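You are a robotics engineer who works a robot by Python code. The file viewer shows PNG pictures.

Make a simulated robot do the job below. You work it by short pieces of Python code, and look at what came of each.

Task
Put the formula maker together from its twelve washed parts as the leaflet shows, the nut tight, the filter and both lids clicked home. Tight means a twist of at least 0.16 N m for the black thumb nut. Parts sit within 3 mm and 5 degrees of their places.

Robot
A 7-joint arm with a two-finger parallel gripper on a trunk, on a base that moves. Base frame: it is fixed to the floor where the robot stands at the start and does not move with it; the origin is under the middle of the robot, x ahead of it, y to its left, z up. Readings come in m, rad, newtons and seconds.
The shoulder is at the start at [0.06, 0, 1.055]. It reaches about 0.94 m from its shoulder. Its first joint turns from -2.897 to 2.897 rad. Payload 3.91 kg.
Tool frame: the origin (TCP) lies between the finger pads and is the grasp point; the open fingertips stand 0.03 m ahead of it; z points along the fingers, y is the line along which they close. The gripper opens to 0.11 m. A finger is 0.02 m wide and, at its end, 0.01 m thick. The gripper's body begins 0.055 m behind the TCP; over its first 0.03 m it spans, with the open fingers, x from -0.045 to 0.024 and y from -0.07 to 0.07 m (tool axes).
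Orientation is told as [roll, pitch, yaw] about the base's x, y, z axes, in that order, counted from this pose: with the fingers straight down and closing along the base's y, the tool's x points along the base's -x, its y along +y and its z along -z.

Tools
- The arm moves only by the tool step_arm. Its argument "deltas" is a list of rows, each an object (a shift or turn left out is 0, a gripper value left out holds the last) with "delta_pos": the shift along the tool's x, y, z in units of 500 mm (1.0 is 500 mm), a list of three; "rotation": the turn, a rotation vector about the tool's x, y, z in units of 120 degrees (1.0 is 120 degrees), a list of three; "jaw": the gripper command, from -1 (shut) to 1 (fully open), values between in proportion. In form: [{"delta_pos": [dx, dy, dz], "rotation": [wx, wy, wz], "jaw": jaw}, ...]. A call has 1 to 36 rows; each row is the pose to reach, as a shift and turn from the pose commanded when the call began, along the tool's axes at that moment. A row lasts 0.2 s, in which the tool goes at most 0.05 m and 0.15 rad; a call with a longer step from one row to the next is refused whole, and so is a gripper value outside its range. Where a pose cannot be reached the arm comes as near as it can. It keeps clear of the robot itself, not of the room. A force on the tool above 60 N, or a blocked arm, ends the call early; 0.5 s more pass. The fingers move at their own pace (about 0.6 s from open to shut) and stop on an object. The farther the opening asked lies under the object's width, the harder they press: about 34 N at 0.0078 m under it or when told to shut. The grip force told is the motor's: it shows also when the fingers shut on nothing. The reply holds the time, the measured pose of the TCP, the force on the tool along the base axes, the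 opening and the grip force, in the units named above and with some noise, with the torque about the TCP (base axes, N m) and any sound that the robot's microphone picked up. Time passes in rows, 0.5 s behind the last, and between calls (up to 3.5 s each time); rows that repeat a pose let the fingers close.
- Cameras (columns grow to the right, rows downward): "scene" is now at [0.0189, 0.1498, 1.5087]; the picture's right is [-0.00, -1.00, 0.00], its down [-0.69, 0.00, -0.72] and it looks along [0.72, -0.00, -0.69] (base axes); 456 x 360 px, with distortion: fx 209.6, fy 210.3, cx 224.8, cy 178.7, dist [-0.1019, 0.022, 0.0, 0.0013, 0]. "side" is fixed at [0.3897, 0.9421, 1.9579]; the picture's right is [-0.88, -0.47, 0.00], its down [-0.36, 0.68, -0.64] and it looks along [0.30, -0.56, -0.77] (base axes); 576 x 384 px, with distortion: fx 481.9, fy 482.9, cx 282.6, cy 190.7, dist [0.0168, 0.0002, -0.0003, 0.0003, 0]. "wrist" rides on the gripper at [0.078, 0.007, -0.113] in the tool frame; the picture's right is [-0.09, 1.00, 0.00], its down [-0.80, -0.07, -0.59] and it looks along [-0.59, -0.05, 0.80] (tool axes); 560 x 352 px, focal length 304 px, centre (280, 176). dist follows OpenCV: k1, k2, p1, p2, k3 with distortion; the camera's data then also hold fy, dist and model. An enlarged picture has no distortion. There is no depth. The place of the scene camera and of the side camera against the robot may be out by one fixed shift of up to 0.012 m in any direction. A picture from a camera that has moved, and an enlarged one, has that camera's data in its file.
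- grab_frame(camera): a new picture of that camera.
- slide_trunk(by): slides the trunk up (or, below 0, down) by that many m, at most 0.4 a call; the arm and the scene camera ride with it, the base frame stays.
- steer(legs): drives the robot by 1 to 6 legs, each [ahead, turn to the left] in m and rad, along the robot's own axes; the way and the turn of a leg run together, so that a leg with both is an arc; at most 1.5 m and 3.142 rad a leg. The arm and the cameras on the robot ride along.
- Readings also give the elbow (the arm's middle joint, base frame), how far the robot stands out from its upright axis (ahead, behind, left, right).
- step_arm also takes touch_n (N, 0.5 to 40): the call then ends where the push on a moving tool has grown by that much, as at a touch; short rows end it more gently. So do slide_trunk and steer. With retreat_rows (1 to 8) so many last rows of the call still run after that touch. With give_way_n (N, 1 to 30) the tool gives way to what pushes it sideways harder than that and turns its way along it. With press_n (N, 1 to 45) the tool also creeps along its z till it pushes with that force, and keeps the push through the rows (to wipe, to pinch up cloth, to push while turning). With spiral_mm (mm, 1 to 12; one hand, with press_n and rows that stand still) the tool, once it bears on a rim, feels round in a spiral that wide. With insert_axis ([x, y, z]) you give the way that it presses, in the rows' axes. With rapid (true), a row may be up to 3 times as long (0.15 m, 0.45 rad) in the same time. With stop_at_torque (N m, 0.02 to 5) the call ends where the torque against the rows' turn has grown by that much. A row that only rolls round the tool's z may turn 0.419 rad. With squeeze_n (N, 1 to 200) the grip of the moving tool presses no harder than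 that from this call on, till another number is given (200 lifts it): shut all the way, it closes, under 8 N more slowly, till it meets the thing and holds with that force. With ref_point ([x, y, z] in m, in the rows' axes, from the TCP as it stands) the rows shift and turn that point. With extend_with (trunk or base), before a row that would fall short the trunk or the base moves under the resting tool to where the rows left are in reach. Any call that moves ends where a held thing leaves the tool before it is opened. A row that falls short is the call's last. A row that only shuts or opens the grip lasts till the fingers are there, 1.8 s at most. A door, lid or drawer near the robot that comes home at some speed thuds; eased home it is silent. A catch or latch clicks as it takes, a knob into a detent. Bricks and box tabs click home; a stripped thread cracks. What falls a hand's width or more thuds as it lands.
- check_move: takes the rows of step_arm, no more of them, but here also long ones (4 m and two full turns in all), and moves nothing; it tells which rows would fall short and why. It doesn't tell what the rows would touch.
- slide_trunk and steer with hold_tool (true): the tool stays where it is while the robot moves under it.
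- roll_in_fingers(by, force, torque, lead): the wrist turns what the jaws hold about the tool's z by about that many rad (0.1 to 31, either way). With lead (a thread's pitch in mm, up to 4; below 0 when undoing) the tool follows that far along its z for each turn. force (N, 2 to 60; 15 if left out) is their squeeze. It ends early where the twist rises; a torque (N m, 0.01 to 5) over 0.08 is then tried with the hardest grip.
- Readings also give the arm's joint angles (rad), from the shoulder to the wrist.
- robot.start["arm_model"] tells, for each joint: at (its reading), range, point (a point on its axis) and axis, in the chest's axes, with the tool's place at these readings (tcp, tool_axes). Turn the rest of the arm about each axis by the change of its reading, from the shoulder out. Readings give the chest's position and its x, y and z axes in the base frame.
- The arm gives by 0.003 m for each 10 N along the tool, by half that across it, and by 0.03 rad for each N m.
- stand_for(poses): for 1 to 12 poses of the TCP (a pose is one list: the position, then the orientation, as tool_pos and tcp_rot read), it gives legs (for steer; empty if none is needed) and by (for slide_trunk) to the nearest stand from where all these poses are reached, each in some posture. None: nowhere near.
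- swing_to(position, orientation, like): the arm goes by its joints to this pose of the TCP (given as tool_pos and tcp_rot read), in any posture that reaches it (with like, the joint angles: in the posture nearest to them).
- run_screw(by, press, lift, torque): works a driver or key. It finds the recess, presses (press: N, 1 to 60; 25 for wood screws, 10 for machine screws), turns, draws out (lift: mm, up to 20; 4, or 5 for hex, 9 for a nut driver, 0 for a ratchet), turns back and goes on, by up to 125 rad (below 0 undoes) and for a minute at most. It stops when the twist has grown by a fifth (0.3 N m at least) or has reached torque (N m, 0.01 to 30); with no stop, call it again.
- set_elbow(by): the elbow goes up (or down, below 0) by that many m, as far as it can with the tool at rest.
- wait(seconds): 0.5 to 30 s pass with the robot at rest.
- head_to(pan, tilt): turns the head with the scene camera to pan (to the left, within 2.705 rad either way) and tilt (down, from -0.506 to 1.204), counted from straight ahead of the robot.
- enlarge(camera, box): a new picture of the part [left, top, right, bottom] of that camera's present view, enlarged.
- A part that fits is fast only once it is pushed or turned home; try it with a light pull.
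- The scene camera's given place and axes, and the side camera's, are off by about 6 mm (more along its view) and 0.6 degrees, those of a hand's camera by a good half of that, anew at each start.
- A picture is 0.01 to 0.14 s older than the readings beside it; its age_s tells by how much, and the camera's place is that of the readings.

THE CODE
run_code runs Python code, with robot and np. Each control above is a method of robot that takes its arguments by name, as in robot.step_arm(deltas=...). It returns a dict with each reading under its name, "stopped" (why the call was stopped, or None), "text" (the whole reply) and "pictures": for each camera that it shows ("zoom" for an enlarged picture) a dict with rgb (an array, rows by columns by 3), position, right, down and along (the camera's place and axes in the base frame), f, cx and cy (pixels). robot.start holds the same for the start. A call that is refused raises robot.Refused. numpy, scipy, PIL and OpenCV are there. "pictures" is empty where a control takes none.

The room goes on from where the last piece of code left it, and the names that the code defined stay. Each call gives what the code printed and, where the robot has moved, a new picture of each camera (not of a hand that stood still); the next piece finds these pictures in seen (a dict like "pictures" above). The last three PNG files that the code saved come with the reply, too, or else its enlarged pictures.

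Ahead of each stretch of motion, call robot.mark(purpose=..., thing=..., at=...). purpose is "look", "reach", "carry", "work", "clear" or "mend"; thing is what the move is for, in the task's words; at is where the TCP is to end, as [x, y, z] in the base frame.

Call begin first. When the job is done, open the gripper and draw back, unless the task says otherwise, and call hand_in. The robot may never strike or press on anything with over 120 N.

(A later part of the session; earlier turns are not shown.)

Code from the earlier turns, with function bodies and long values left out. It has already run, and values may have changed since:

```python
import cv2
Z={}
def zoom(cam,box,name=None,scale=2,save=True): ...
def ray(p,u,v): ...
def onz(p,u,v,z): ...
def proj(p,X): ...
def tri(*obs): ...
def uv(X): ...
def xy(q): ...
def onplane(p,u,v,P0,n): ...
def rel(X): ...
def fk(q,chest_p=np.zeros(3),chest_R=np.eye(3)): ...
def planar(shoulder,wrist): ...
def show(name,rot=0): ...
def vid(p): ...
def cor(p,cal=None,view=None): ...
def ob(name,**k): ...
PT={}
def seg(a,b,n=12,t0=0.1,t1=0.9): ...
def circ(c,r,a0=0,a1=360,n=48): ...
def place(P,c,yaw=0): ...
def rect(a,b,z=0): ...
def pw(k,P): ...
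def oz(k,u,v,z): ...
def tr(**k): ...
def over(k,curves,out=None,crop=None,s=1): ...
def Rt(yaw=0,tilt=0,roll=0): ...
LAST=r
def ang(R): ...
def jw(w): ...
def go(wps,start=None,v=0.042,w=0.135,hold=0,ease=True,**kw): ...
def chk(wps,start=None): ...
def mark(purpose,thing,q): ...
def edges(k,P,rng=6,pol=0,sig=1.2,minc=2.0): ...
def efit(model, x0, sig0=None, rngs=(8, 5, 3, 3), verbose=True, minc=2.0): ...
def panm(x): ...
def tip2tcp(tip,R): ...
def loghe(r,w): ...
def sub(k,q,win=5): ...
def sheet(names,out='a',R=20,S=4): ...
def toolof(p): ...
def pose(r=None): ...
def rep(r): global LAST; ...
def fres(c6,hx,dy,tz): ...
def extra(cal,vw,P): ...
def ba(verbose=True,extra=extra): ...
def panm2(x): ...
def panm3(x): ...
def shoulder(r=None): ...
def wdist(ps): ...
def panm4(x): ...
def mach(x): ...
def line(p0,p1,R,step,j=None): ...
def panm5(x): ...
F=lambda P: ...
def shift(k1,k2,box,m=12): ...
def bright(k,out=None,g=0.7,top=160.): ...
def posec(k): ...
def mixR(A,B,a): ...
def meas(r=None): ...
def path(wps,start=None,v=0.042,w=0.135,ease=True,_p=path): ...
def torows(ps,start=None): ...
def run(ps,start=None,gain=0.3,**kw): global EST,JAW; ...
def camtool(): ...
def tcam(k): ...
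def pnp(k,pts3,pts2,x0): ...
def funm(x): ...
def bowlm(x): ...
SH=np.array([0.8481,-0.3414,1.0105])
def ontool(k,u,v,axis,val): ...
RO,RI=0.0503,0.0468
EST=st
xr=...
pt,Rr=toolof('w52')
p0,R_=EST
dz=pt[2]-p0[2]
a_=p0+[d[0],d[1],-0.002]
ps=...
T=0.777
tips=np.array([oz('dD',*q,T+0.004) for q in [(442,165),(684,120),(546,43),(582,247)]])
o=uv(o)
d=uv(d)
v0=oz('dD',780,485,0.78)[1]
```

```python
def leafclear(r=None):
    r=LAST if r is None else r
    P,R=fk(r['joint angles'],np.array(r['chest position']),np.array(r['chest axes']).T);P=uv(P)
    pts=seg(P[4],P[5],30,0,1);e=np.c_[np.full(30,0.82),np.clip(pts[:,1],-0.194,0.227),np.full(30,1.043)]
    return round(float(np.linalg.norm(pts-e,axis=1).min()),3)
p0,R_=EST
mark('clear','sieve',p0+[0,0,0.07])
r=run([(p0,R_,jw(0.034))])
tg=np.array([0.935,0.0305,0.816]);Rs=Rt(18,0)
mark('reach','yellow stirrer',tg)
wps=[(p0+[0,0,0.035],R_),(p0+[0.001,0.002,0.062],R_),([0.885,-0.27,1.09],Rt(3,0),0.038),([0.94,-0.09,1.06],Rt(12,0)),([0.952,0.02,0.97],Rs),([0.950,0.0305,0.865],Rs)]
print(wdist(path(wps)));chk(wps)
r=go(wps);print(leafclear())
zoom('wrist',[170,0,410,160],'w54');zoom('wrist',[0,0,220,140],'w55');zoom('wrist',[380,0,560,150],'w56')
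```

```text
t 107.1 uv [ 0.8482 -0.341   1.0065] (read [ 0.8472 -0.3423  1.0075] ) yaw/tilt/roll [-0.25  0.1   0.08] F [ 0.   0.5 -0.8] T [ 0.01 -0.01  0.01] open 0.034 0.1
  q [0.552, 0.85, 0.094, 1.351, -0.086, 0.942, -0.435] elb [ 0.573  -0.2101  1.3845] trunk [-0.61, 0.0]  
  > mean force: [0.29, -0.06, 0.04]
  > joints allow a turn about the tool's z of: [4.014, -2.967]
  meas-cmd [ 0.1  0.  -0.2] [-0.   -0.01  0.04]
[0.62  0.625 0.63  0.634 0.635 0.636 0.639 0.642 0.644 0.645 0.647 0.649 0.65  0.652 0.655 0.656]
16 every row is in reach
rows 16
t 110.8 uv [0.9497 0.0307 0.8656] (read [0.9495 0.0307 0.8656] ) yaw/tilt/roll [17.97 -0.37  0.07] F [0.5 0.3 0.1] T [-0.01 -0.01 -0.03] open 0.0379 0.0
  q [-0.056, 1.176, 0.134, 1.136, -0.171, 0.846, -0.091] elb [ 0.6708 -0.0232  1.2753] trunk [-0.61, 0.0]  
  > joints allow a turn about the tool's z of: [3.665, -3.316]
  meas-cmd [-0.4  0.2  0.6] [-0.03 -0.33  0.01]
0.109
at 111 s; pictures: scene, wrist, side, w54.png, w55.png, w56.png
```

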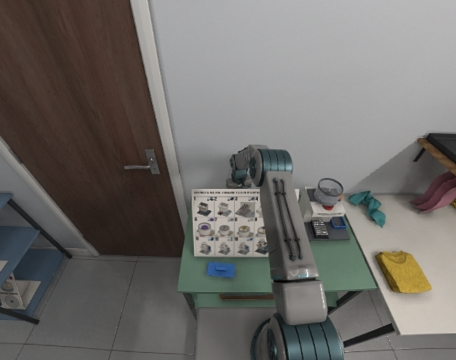

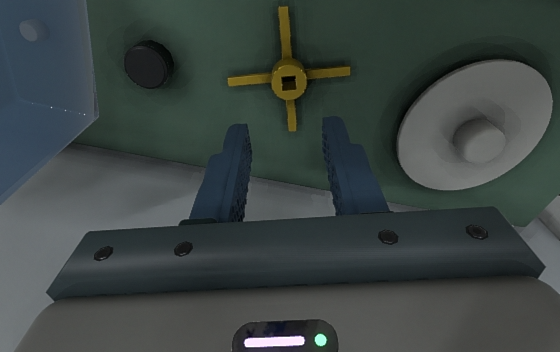

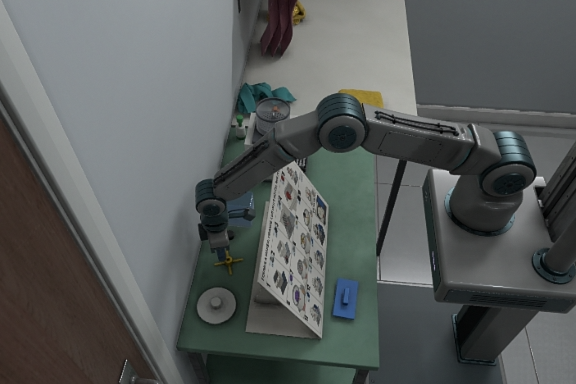

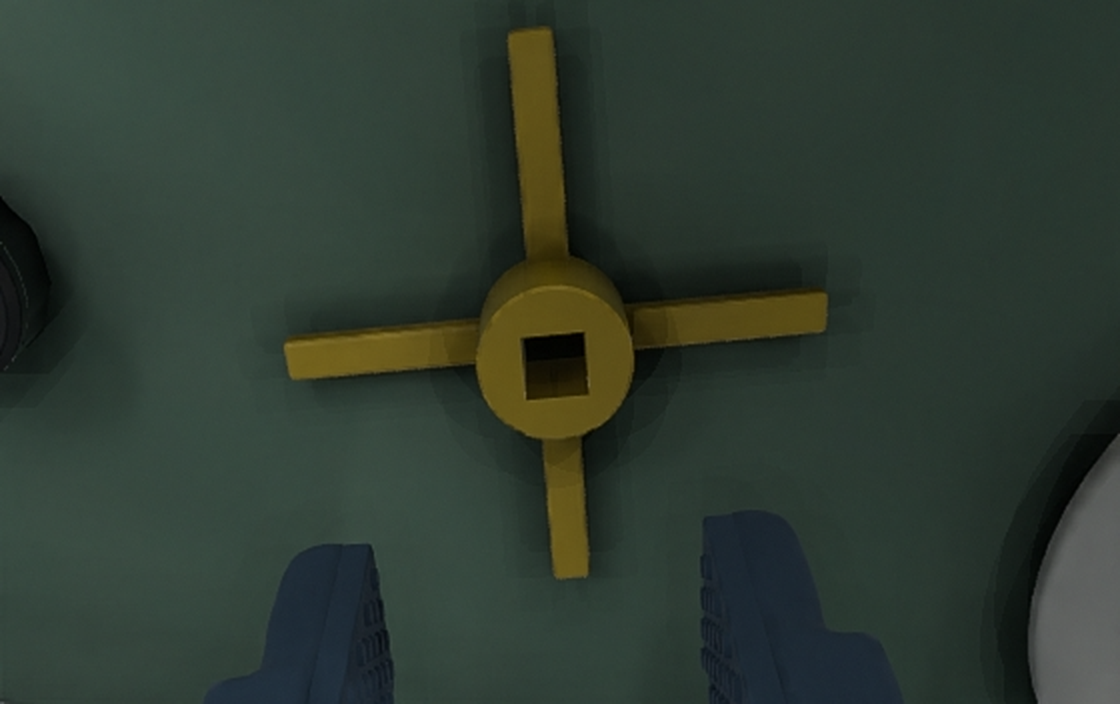

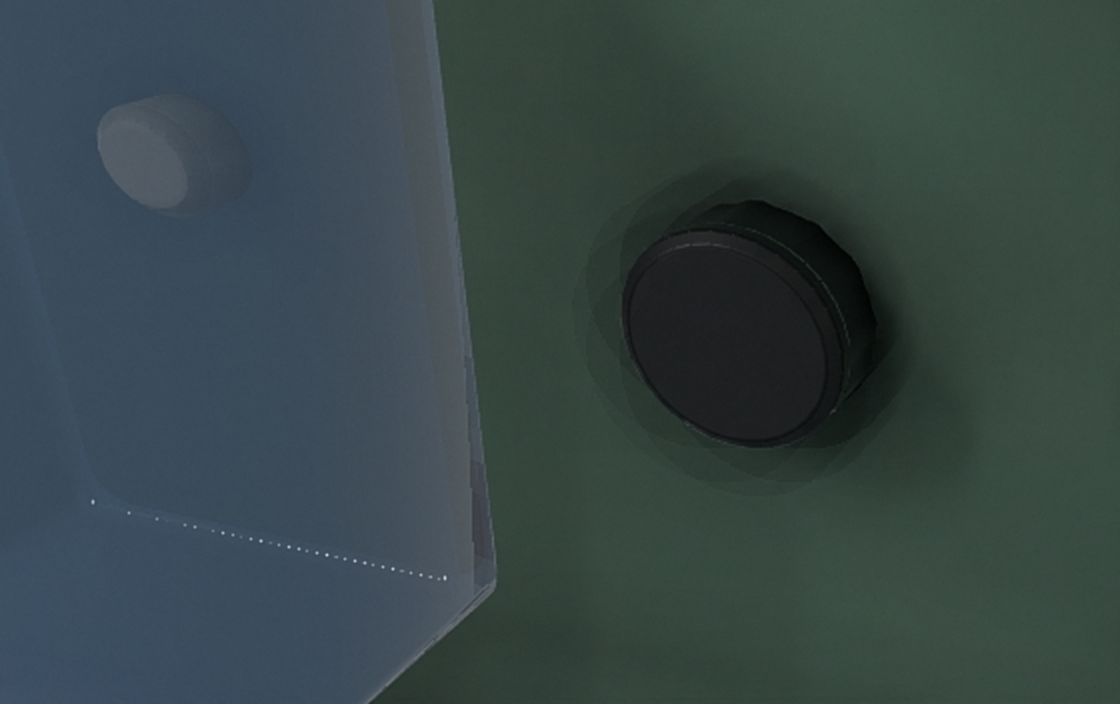

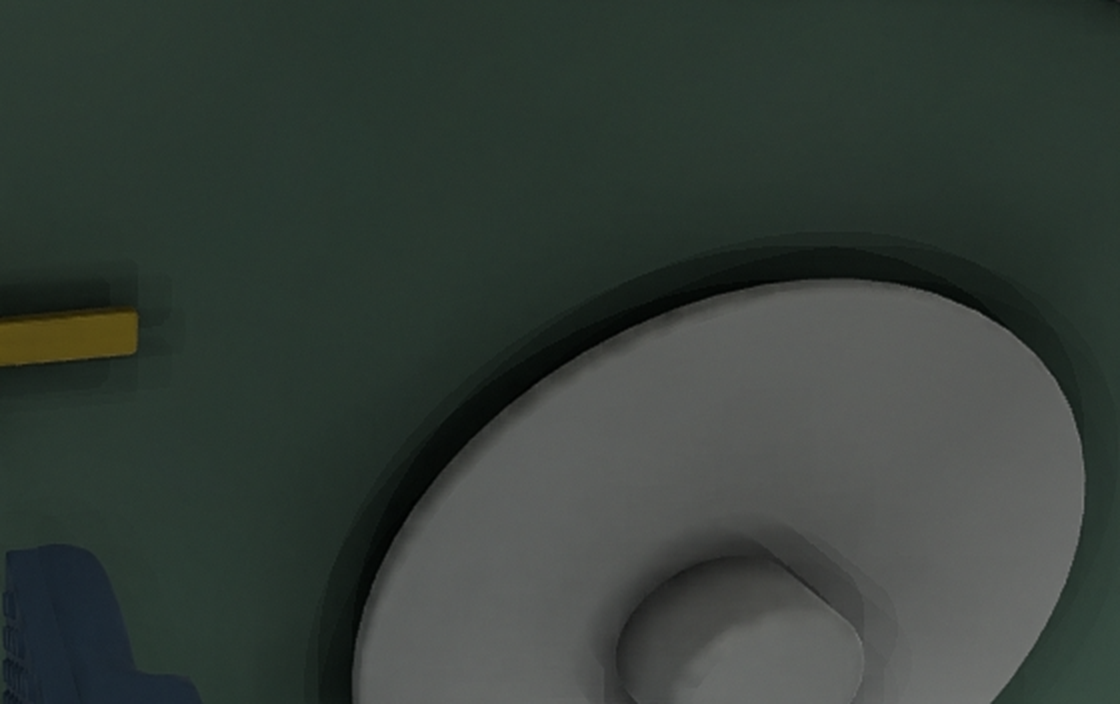

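```python
zoom('wrist',[380,40,560,205],'w57',save=False)
ob('stirc',w54=(556,366.5),dS=(552,480))
ob('st1',w54=(531,32),dS=(738,475));ob('st2',w54=(571,577),dS=(375,544));ob('st3',w54=(288,362),dS=(531,358));ob('st4',w54=(826,312),dS=(585,668))
ob('nutc',w55=(728,344),dS=(570,146));ob('spig',w55=(143,164))
names,sg=ba()
for n,s_ in zip(names,sg):
    if n[:2] in('st','nu','sp'): print(n,uv(PT[n]),s_)
d1_=uv(PT['st2']-PT['st1']);d2_=uv(PT['st4']-PT['st3']);print(np.degrees(np.arctan2(d1_[1],d1_[0])),np.degrees(np.arctan2(d2_[1],d2_[0]))-90)
tc=uv(PT['stirc']);sq=np.array([oz('w54',*q,tc[2])-tc for q in [(521,338),(585,332),(589,394),(527,400)]]);print(sq,np.degrees(np.arctan2(sq[:,1],sq[:,0]))%90-45)
st=posec('w54');print(st[0],ang(st[1]))
print('hub r',np.linalg.norm(oz('w54',476,366,tc[2])-oz('w54',634,358,tc[2]))/2)
nc=uv(PT['nutc']);xn=efit(lambda x:[('w55',circ([x[0],x[1],nc[2]],x[2],0,360,40))],[nc[0],nc[1],0.0105],rngs=(8,4,3),minc=0.5)
over('w55',[circ(nc,xn[2]),circ(nc-[0,0,0.002],0.012),circ([nc[0],nc[1],0.777],0.012)])
```

```text
scene [ 0.0079 -0.0056 -0.0123 -0.0025 -0.0059 -0.0018]
side [-0.0025  0.0007  0.0146  0.0009  0.0037  0.0011]
wrist [-0.0024 -0.0018  0.0001 -0.0048 -0.0023 -0.0015]
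wrist sigma [0.0003 0.0003 0.0004 0.0017 0.0017 0.0014] fing [ 0.12  0.12  0.14 -0.34 -0.17  0.1   0.01 -0.69 -0.08 -0.06 -0.17  0.59 -0.06 -0.03  0.31  0.26]
large []
spig [ 0.9406 -0.1216  0.7901] [0.0007 0.0007 0.001 ]
standBR [ 0.8579 -0.1945  0.7792] [0.0007 0.0007 0.001 ]
stirc [0.9354 0.0301 0.7923] [0.0007 0.0006 0.0012]
st1 [0.8973 0.0176 0.7801] [0.0007 0.0006 0.0013]
st2 [0.9733 0.0423 0.7798] [0.0008 0.0007 0.0012]
st3 [ 0.9477 -0.0079  0.7799] [0.0008 0.0007 0.0013]
st4 [0.9229 0.068  0.7798] [0.0007 0.0007 0.0011]
nutc [ 0.9461 -0.0571  0.7915] [0.001  0.0008 0.0016]
17.941968691072095 18.085053606493403
[[-0.0028 -0.0057  0.    ]
 [-0.0056  0.0028  0.    ]
 [ 0.0028  0.0055  0.    ]
 [ 0.0056 -0.0029  0.    ]] [18.4474 18.8023 18.2604 17.8295]
[0.9494 0.0309 0.8652] [17.9377 -0.3807  0.0859]
hub r 0.011105262549891602
fit [ 0.9464 -0.0572  0.0114] n 33 med 0.39 [('w55', 30, -0.1)]
at 111 s; pictures: w55.png
```

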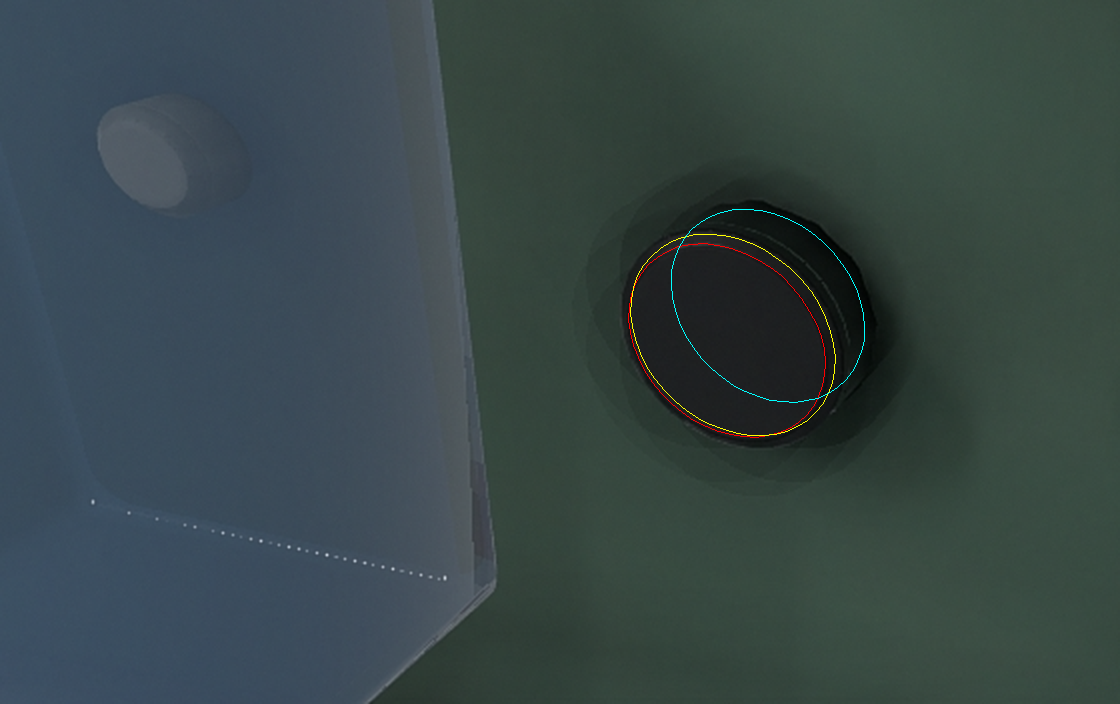

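```python
EST=st
tg=np.array([tc[0],tc[1],0.8145]);Rs=Rt(18.0,0)
mark('reach','yellow stirrer',tg)
ps=path([(tg+[0.001,0,0.018],Rs,0.034),(tg,Rs)],v=0.018);ps+=[ps[-1],(tg,Rs,-1.0)]
r=run(ps,squeeze_n=18);print(leafclear())
zoom('wrist',[190,40,390,200],'w58')
if 0.018<r['opening']<0.024:
    h=np.array([SH[0],SH[1],1.056]);Rq=Rt(-0.26,0)
    mark('carry','yellow stirrer',[SH[0],SH[1],1.022])
    wps=[([0.944,0.03,0.86],Rs),([0.952,0.015,0.96],Rt(16,0)),([0.935,-0.11,1.07],Rt(8,0)),([0.885,-0.275,1.10],Rt(1,0)),([0.853,-0.335,1.09],Rq),(h,Rq)]
    r=go(wps,hold=1)
    zoom('wrist',[150,20,430,220],'w59');zoom('side',[240,85,320,145],'d13')
```

```text
t 113.0 uv [0.9361 0.0314 0.8135] (read [0.9375 0.0303 0.8136] ) yaw/tilt/roll [18.48 -0.01 -0.1 ] F [-0.6  0.4  3.6] T [-0.02  0.01  0.02] open 0.0211 16.8
  q [-0.058, 1.244, 0.126, 1.164, -0.178, 0.742, -0.091] elb [ 0.6779 -0.0232  1.2491] trunk [-0.61, 0.0]  
  > mean force: [-0.15, 0.17, 2.33]
  > joints allow a turn about the tool's z of: [3.665, -3.316]
  meas-cmd [ 1.4  0.8 -1. ] [ 0.46  0.02 -0.12]
0.071
rows 17
t 116.9 uv [ 0.8473 -0.343   1.0541] (read [ 0.8459 -0.3432  1.0554] ) yaw/tilt/roll [-0.16  0.24 -0.23] F [-0.7 -0.4 -0.3] T [ 0.01 -0.02  0.  ] open 0.021 16.5
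  q [0.552, 0.785, 0.089, 1.33, -0.077, 1.023, -0.445] elb [ 0.56   -0.2007  1.4105] trunk [-0.61, 0.0]  
  > joints allow a turn about the tool's z of: [4.014, -2.967]
  meas-cmd [-1.5 -1.7 -1.3] [ 0.07  0.27 -0.27]
at 117 s; pictures: scene, wrist, side, w58.png, w59.png, d13.png
```

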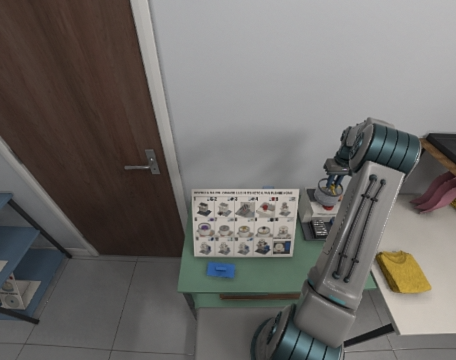

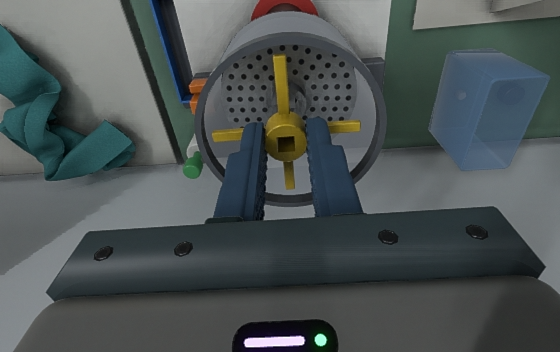

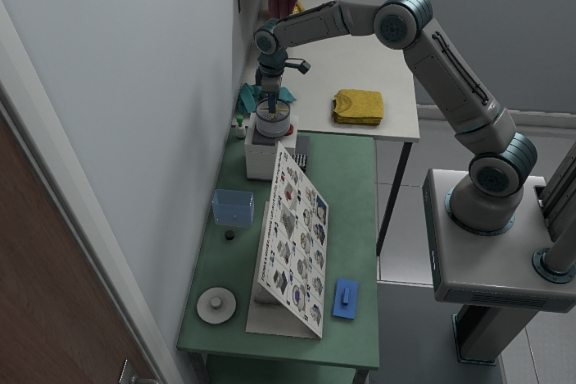

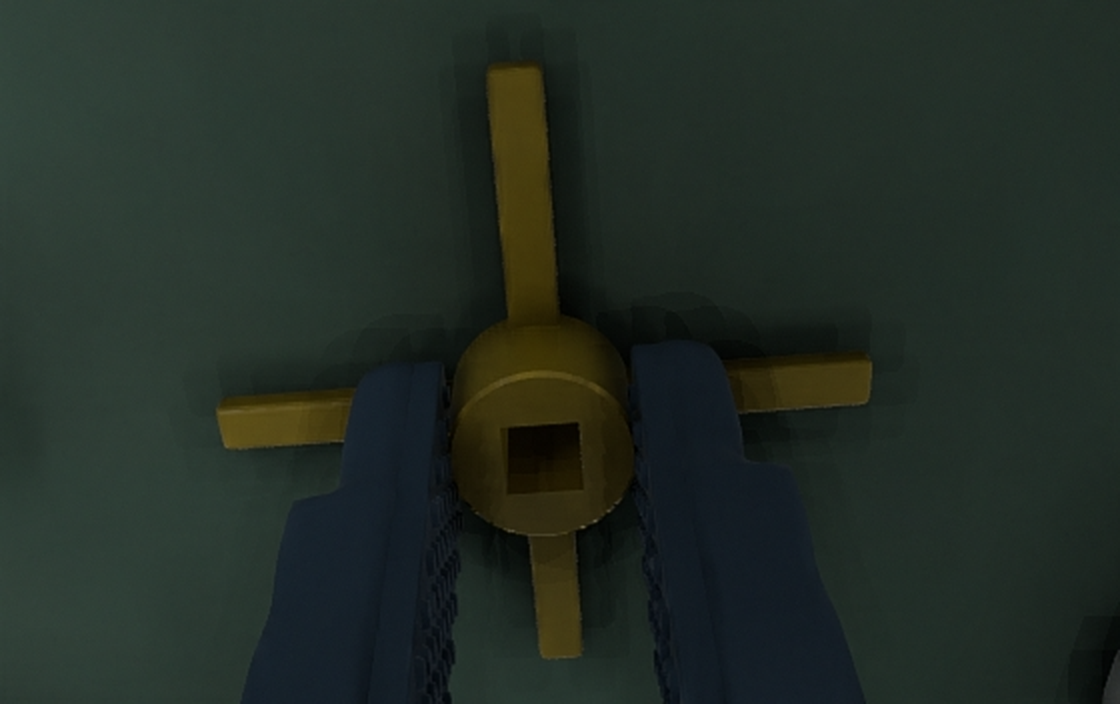

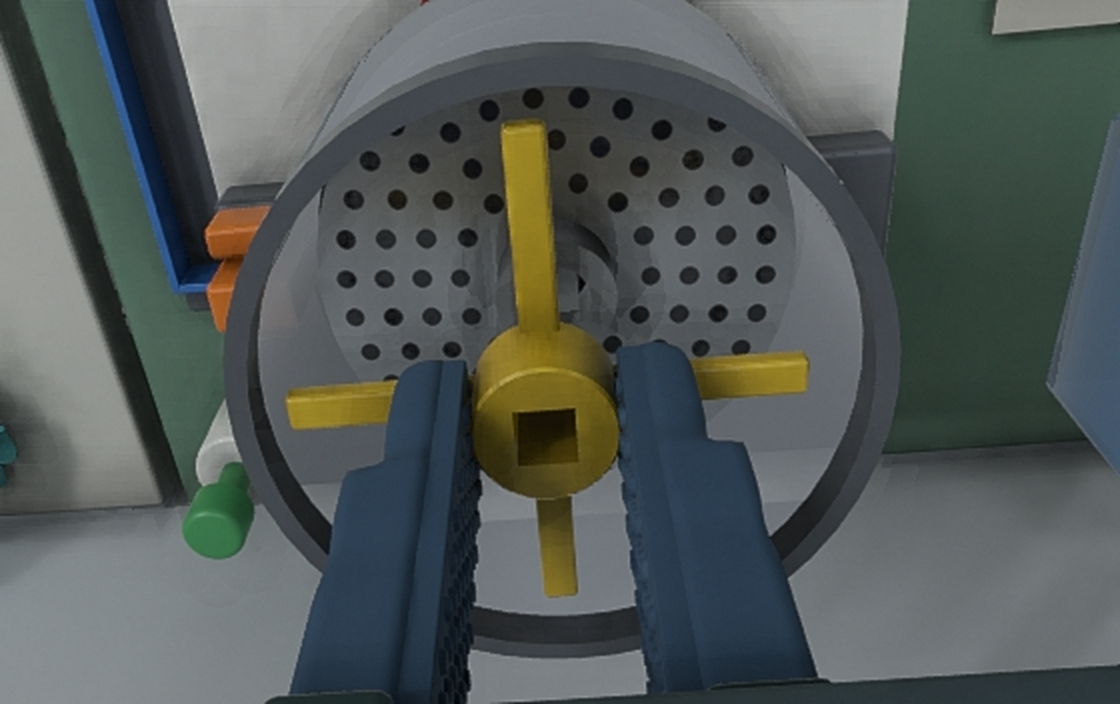

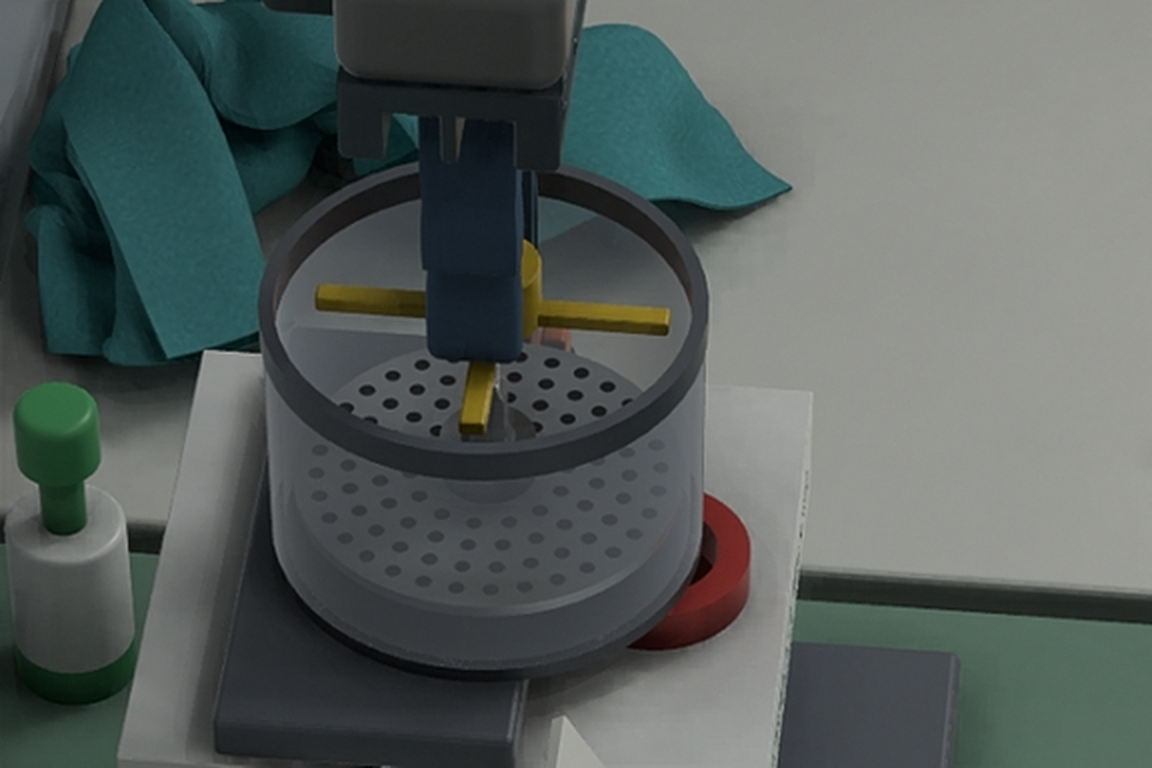

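```python
pt,Rr=toolof('w59')
def rimfit(k,x0=[0.8485,-0.3415,1.025],yaw=0):
    A=lambda r,a,b,n:(k,None,r,a+yaw,b+yaw,n)
    L=[A(RI,100,260,40),A(RO,50,110,16),A(RO,250,310,16),A(RO,-12,12,8)]
    return efit(lambda x:[(k,circ(x[:3],*l[2:])) for l in L],x0,rngs=(14,8,4,3))
xr3=rimfit('w59')
S3=np.array([[-0.04,0,0],[0.04,0,0],[0,-0.04,0],[0,0.04,0],[0,0,0.012]])
xt,e=pnp('w59',S3,[(524,125),(563,596),(290,413),(807,374),(545.5,437.5)],[*(pt+[0,0,-0.034]),0,0,0]);print(xt[:3],np.degrees(xt[3:]),e,'in hand',xt[:3]-pt)
tp=np.array([oz('d13',*q,xt[2]) for q in [(317,291),(669,316)]]);print(tp,tp.mean(0))
print('wrist',xr3-xt[:3],'side',xr-tp.mean(0)[:2])
```

```text
fit [ 0.8479 -0.3412  1.0242] n 76 med 0.23 [('w59', 35, -0.0), ('w59', 16, 0.0), ('w59', 14, -0.1), ('w59', 8, 0.2)]
[ 0.8468 -0.3432  1.0202] [-0.2135 -0.0792 -0.4352] [-0.9  0.9 -0.8 -0.6 -0.6  0.8  1.3  1.3  1.  -2.5] in hand [-0.0005 -0.0002 -0.0339]
[[ 0.8866 -0.3463  1.0202]
 [ 0.8068 -0.3457  1.0202]] [ 0.8467 -0.346   1.0202]
wrist [0.0011 0.002  0.004 ] side [0.0017 0.0049]
at 117 s; pictures: none, as the robot has not moved
```

```python
p0,R_=EST
a_=p0+[0.0012,0.0018,-0.003]
ps=line(p0,a_,R_,0.003)+line(a_,a_+[0,0,-0.015],R_,0.003)
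r=run(ps,touch_n=3)
zoom('wrist',[250,115,330,165],'w60',save=False);bright('w60',top=140.)
```

```text
t 118.7 uv [ 0.8477 -0.3392  1.0354] (read [ 0.8486 -0.341   1.0364] ) yaw/tilt/roll [-0.2   0.22 -0.12] F [-0.1  0.  -0.9] T [0.02 0.   0.01] open 0.021 16.2
  q [0.545, 0.808, 0.087, 1.344, -0.079, 0.988, -0.436] elb [ 0.5649 -0.2016  1.4027] trunk [-0.61, 0.0]  
  > joints allow a turn about the tool's z of: [4.014, -2.967]
  meas-cmd [-0.7  0.  -1.7] [-0.01  0.14 -0.09]
at 119 s; pictures: scene, wrist, side, w60.png
```

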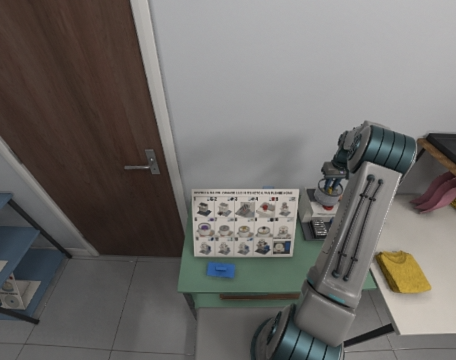

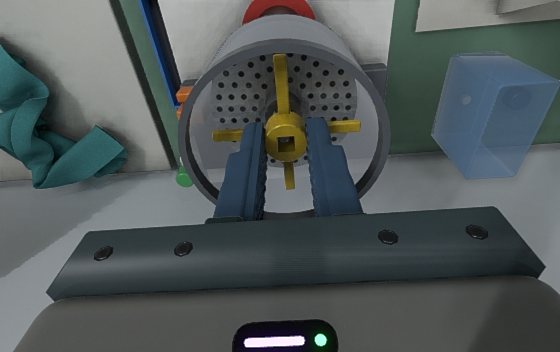

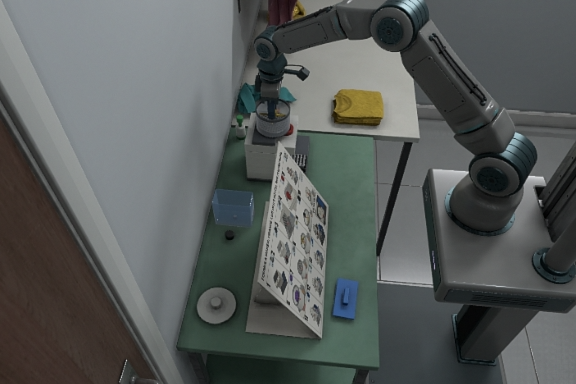

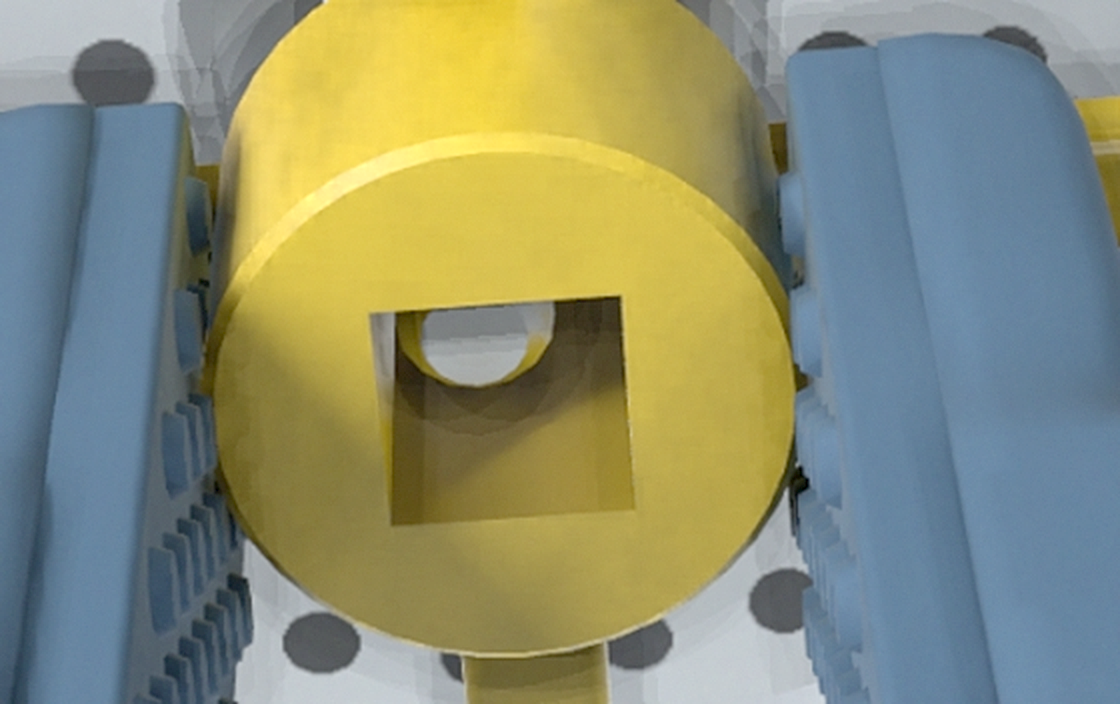

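```python
p0,R_=EST
a_=p0+[-0.0005,-0.0009,-0.001]
ps=line(p0,a_,R_,0.002)+line(a_,a_+[0,0,-0.010],R_,0.002)+line(a_+[0,0,-0.010],a_+[0,0,-0.018],R_,0.001)
r=run(ps,touch_n=5)
zoom('wrist',[220,90,360,180],'w61',save=False);bright('w61',top=160.);zoom('side',[240,85,320,145],'d13')
```

```text
t 121.7 uv [ 0.8482 -0.3411  1.0218] (read [ 0.8497 -0.3406  1.0208] ) yaw/tilt/roll [-0.23  0.3  -0.31] F [-0.  -1.4  4. ] T [ 0.05  0.03 -0.02] open 0.021 16.2
  q [0.545, 0.831, 0.086, 1.351, -0.079, 0.958, -0.436] elb [ 0.571  -0.205   1.3963] trunk [-0.61, 0.0]  
  > joints allow a turn about the tool's z of: [4.014, -2.967]
  meas-cmd [0.8 0.1 3.2] [-0.03  0.16 -0.19]
at 122 s; pictures: scene, wrist, side, w61.png, d13.png
```

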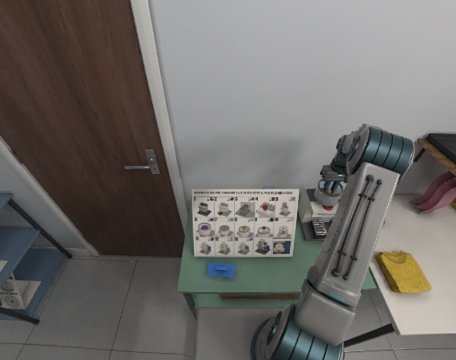

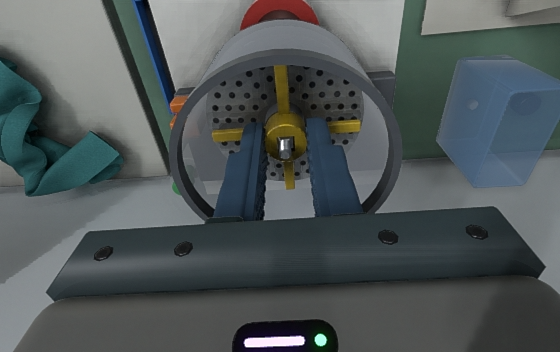

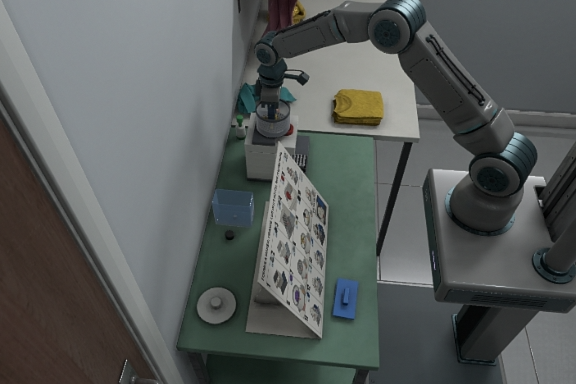

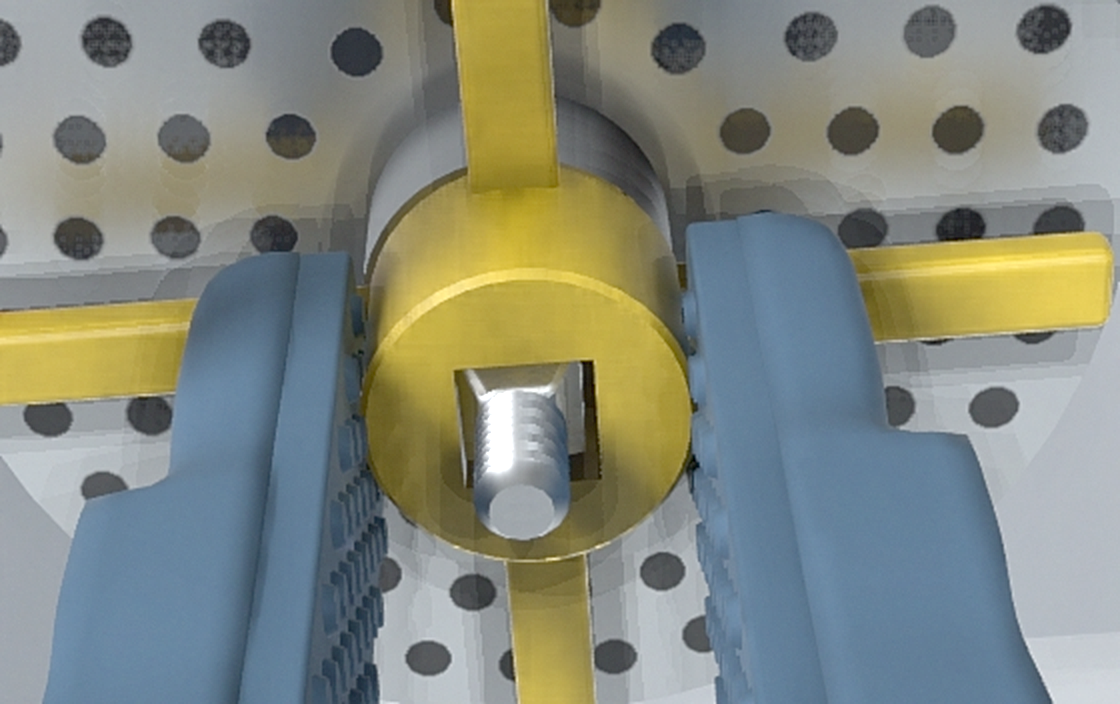

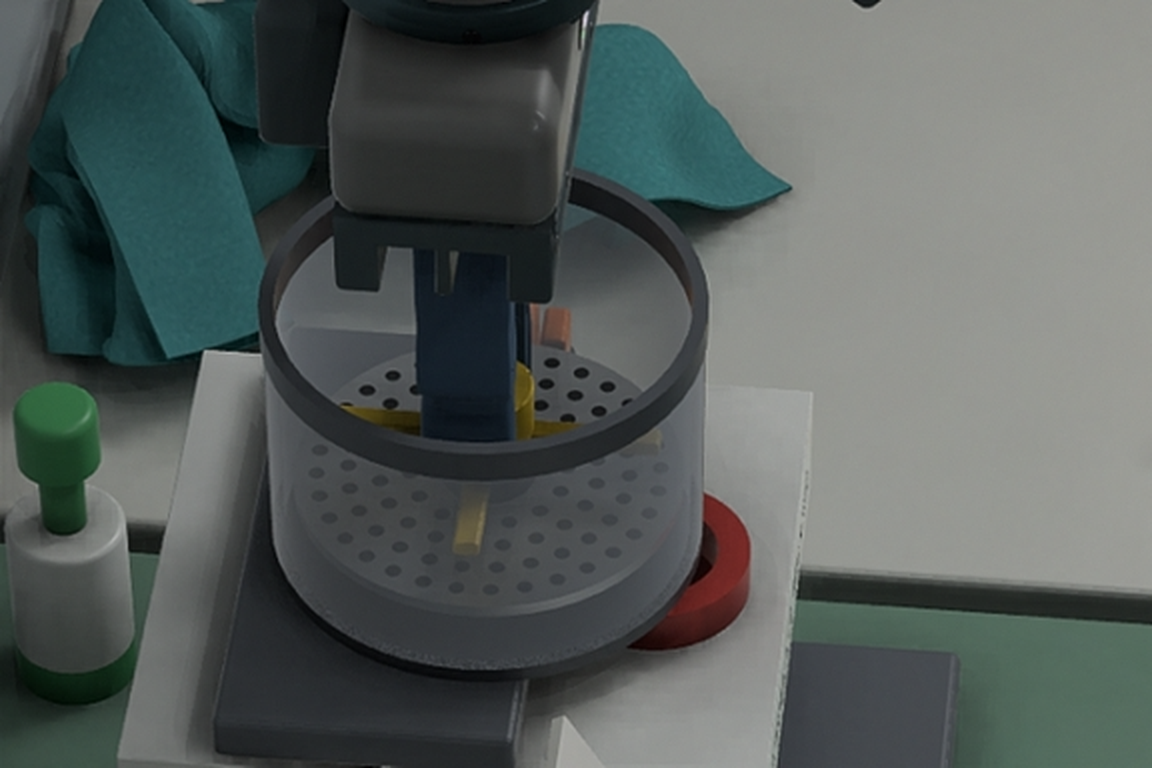

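```python
zoom('wrist',[265,130,315,165],'w62')
p0,R_=EST
mark('clear','yellow stirrer',p0+[0,0,0.06])
r=run([(p0+[0,0,0.001],R_,jw(0.034))])
p0,R_=EST
ng=np.array([0.9462,-0.0571,0.8112]);Rn_=Rt(90,0)
mark('reach','black thumb nut',ng)
wps=[(p0+[0,0,0.03],R_),(p0+[0.002,0.004,0.055],Rt(4,0)),([0.885,-0.27,1.09],Rt(35,0),0.042),([0.935,-0.12,1.06],Rt(75,0)),([0.946,-0.056,0.97],Rn_),([0.9462,-0.055,0.85],Rn_)]
chk(wps)
r=go(wps);print(leafclear())
zoom('wrist',[200,50,380,170],'w63',save=False);bright('w63',top=140.);zoom('side',[190,170,290,260],'d14')
```

```text
t 122.5 uv [ 0.848  -0.3407  1.0217] (read [ 0.8497 -0.3402  1.0206] ) yaw/tilt/roll [-0.24  0.32 -0.31] F [-0.7 -0.8  2.2] T [-0.03  0.03 -0.01] open 0.0336 0.0
  q [0.543, 0.829, 0.086, 1.353, -0.079, 0.956, -0.436] elb [ 0.5704 -0.2054  1.3949] trunk [-0.61, 0.0]  
  > joints allow a turn about the tool's z of: [4.014, -2.967]
  meas-cmd [0.5 0.6 1.1] [-0.03  0.12 -0.14]
18 every row is in reach
rows 18
t 126.6 uv [ 0.9459 -0.055   0.8491] (read [ 0.9465 -0.0541  0.8498] ) yaw/tilt/roll [90.12 -0.07 -0.03] F [-0.5 -0.8  0.1] T [0.01 0.01 0.01] open 0.0416 0.1
  q [0.19, 1.211, 0.344, 1.175, -0.443, 0.826, -1.328] elb [ 0.6704 -0.1066  1.2669] trunk [-0.61, 0.0]  
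  > joints allow a turn about the tool's z of: [5.061, -1.92]
  meas-cmd [ 0.   0.5 -0.5] [ 0.09 -0.02 -0.02]
0.097
at 127 s; pictures: scene, wrist, side, w62.png, w63.png, d14.png
```

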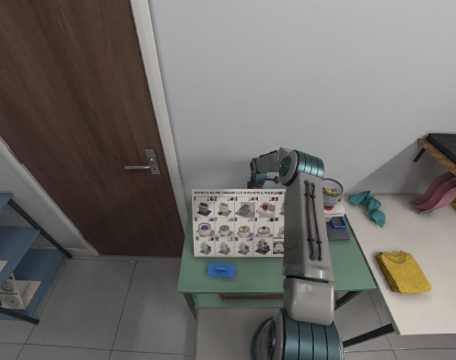

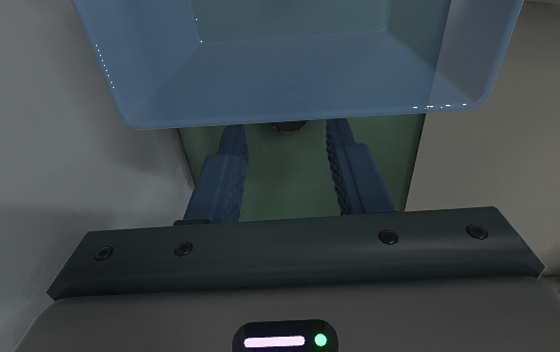

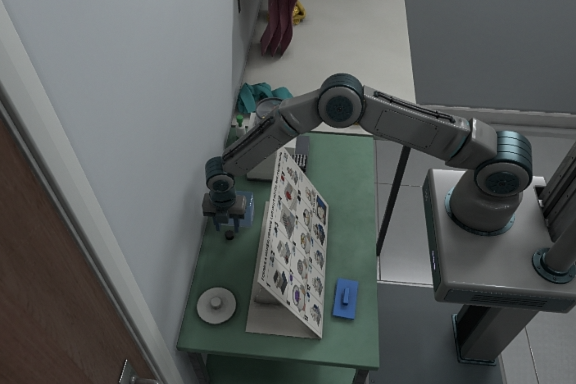

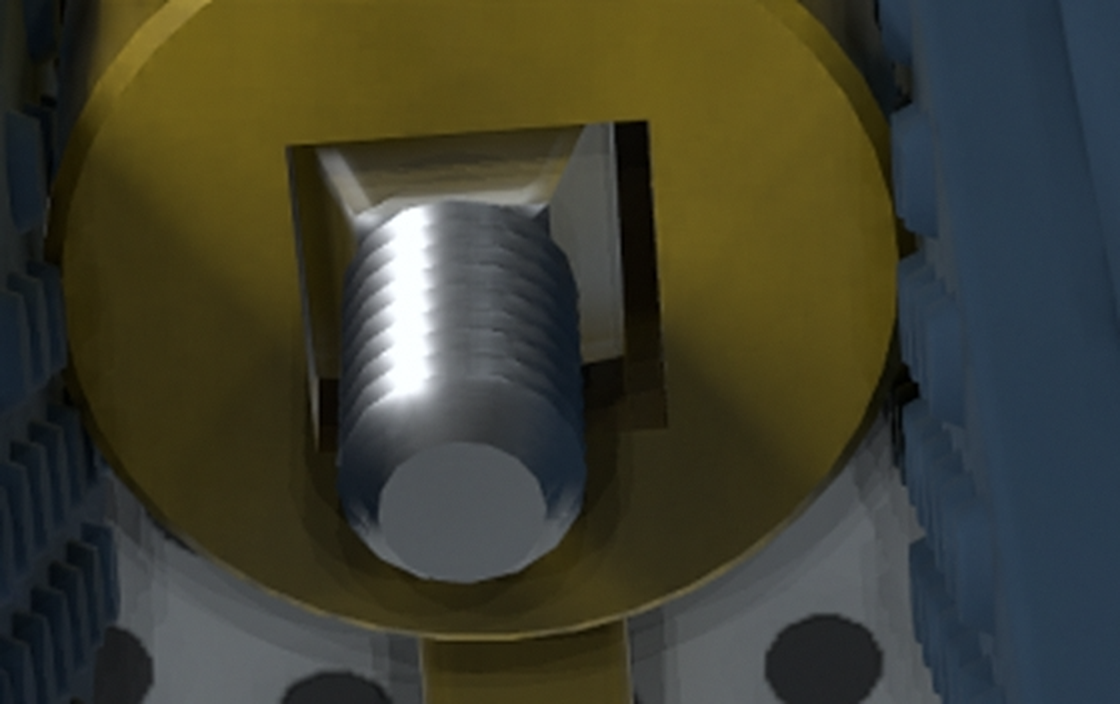

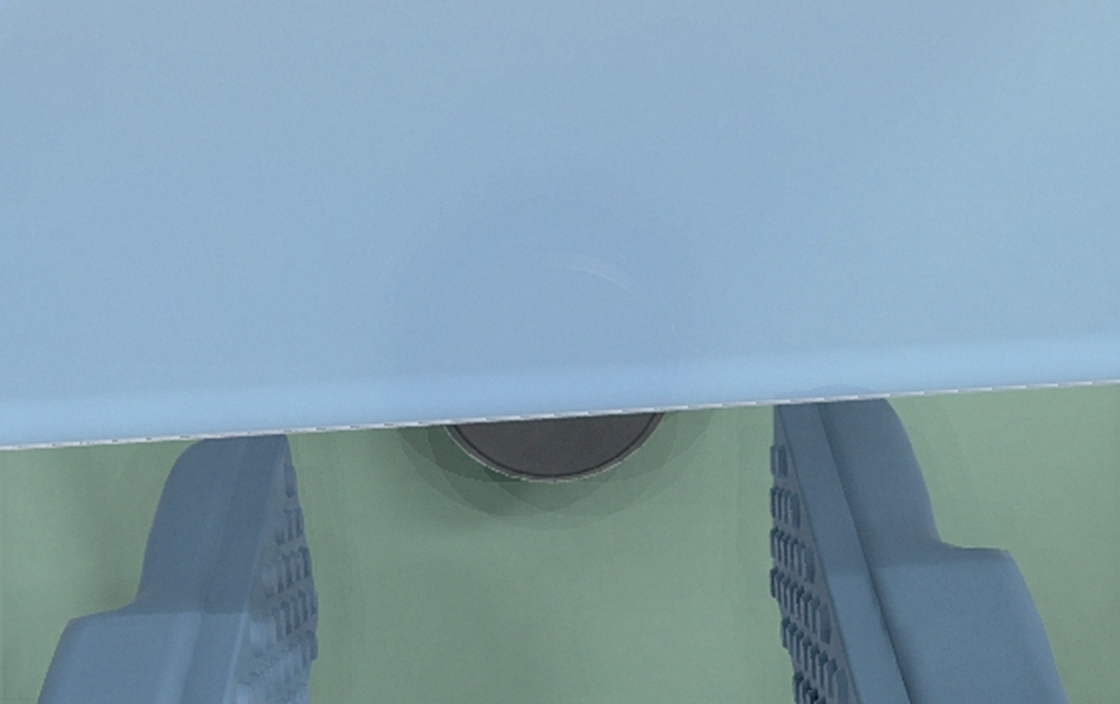

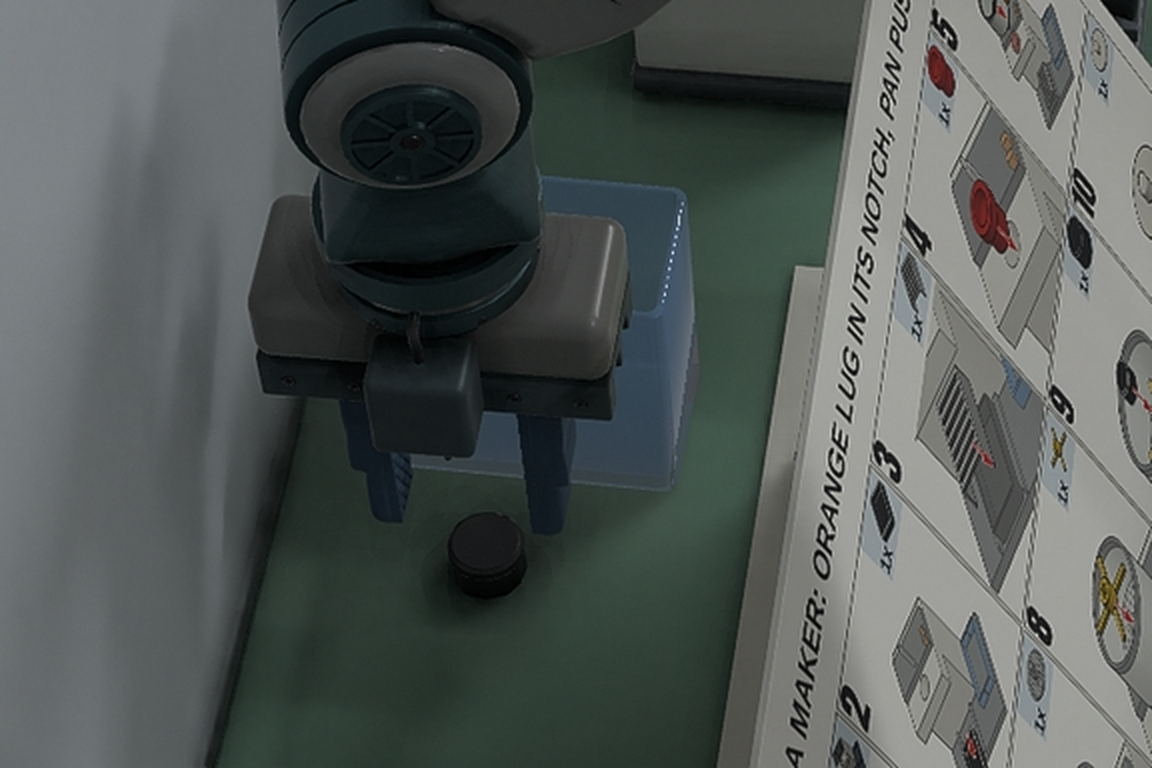

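```python
pt,Rr=toolof('w63');print(pt)
for z in (0.7915,):
    xn2=efit(lambda x:[('w63',circ([x[0],x[1],z],0.0114,90-48,90+48,24),-1*0)],[0.9462,-0.0571],rngs=(4,3,2),minc=0.5)
    print(xn2,xn2-pt[:2])
c=[*xn2,0.7915]
im=Z['w63']['rgb'].astype(float);Z['w63e']=dict(Z['w63']);g=cv2.GaussianBlur(im,(0,0),1.5);Z['w63e']['rgb']=np.clip(128+(g-cv2.GaussianBlur(im,(0,0),12))*18,0,255).astype(np.uint8)
over('w63e',[circ(c,0.0114),circ([c[0],c[1],0.7895],0.013)],crop=(370,170,750,520),s=2)
over('w63',[circ(c,0.0114,30,150)],crop=(420,380,700,500),s=4)
print('tank wall top',oz('w63',100,441,0.878),oz('w63',1000,387,0.878))
```

```text
[ 0.9459 -0.055   0.8491]
fit [ 0.9468 -0.0571] n 9 med 0.21 [('w63', 7, -0.0)]
[ 0.9468 -0.0571] [ 0.0009 -0.0021]
tank wall top [ 0.9665 -0.0939  0.878 ] [ 0.9202 -0.093   0.878 ]
at 127 s; pictures: w63e.png, w63.png
```

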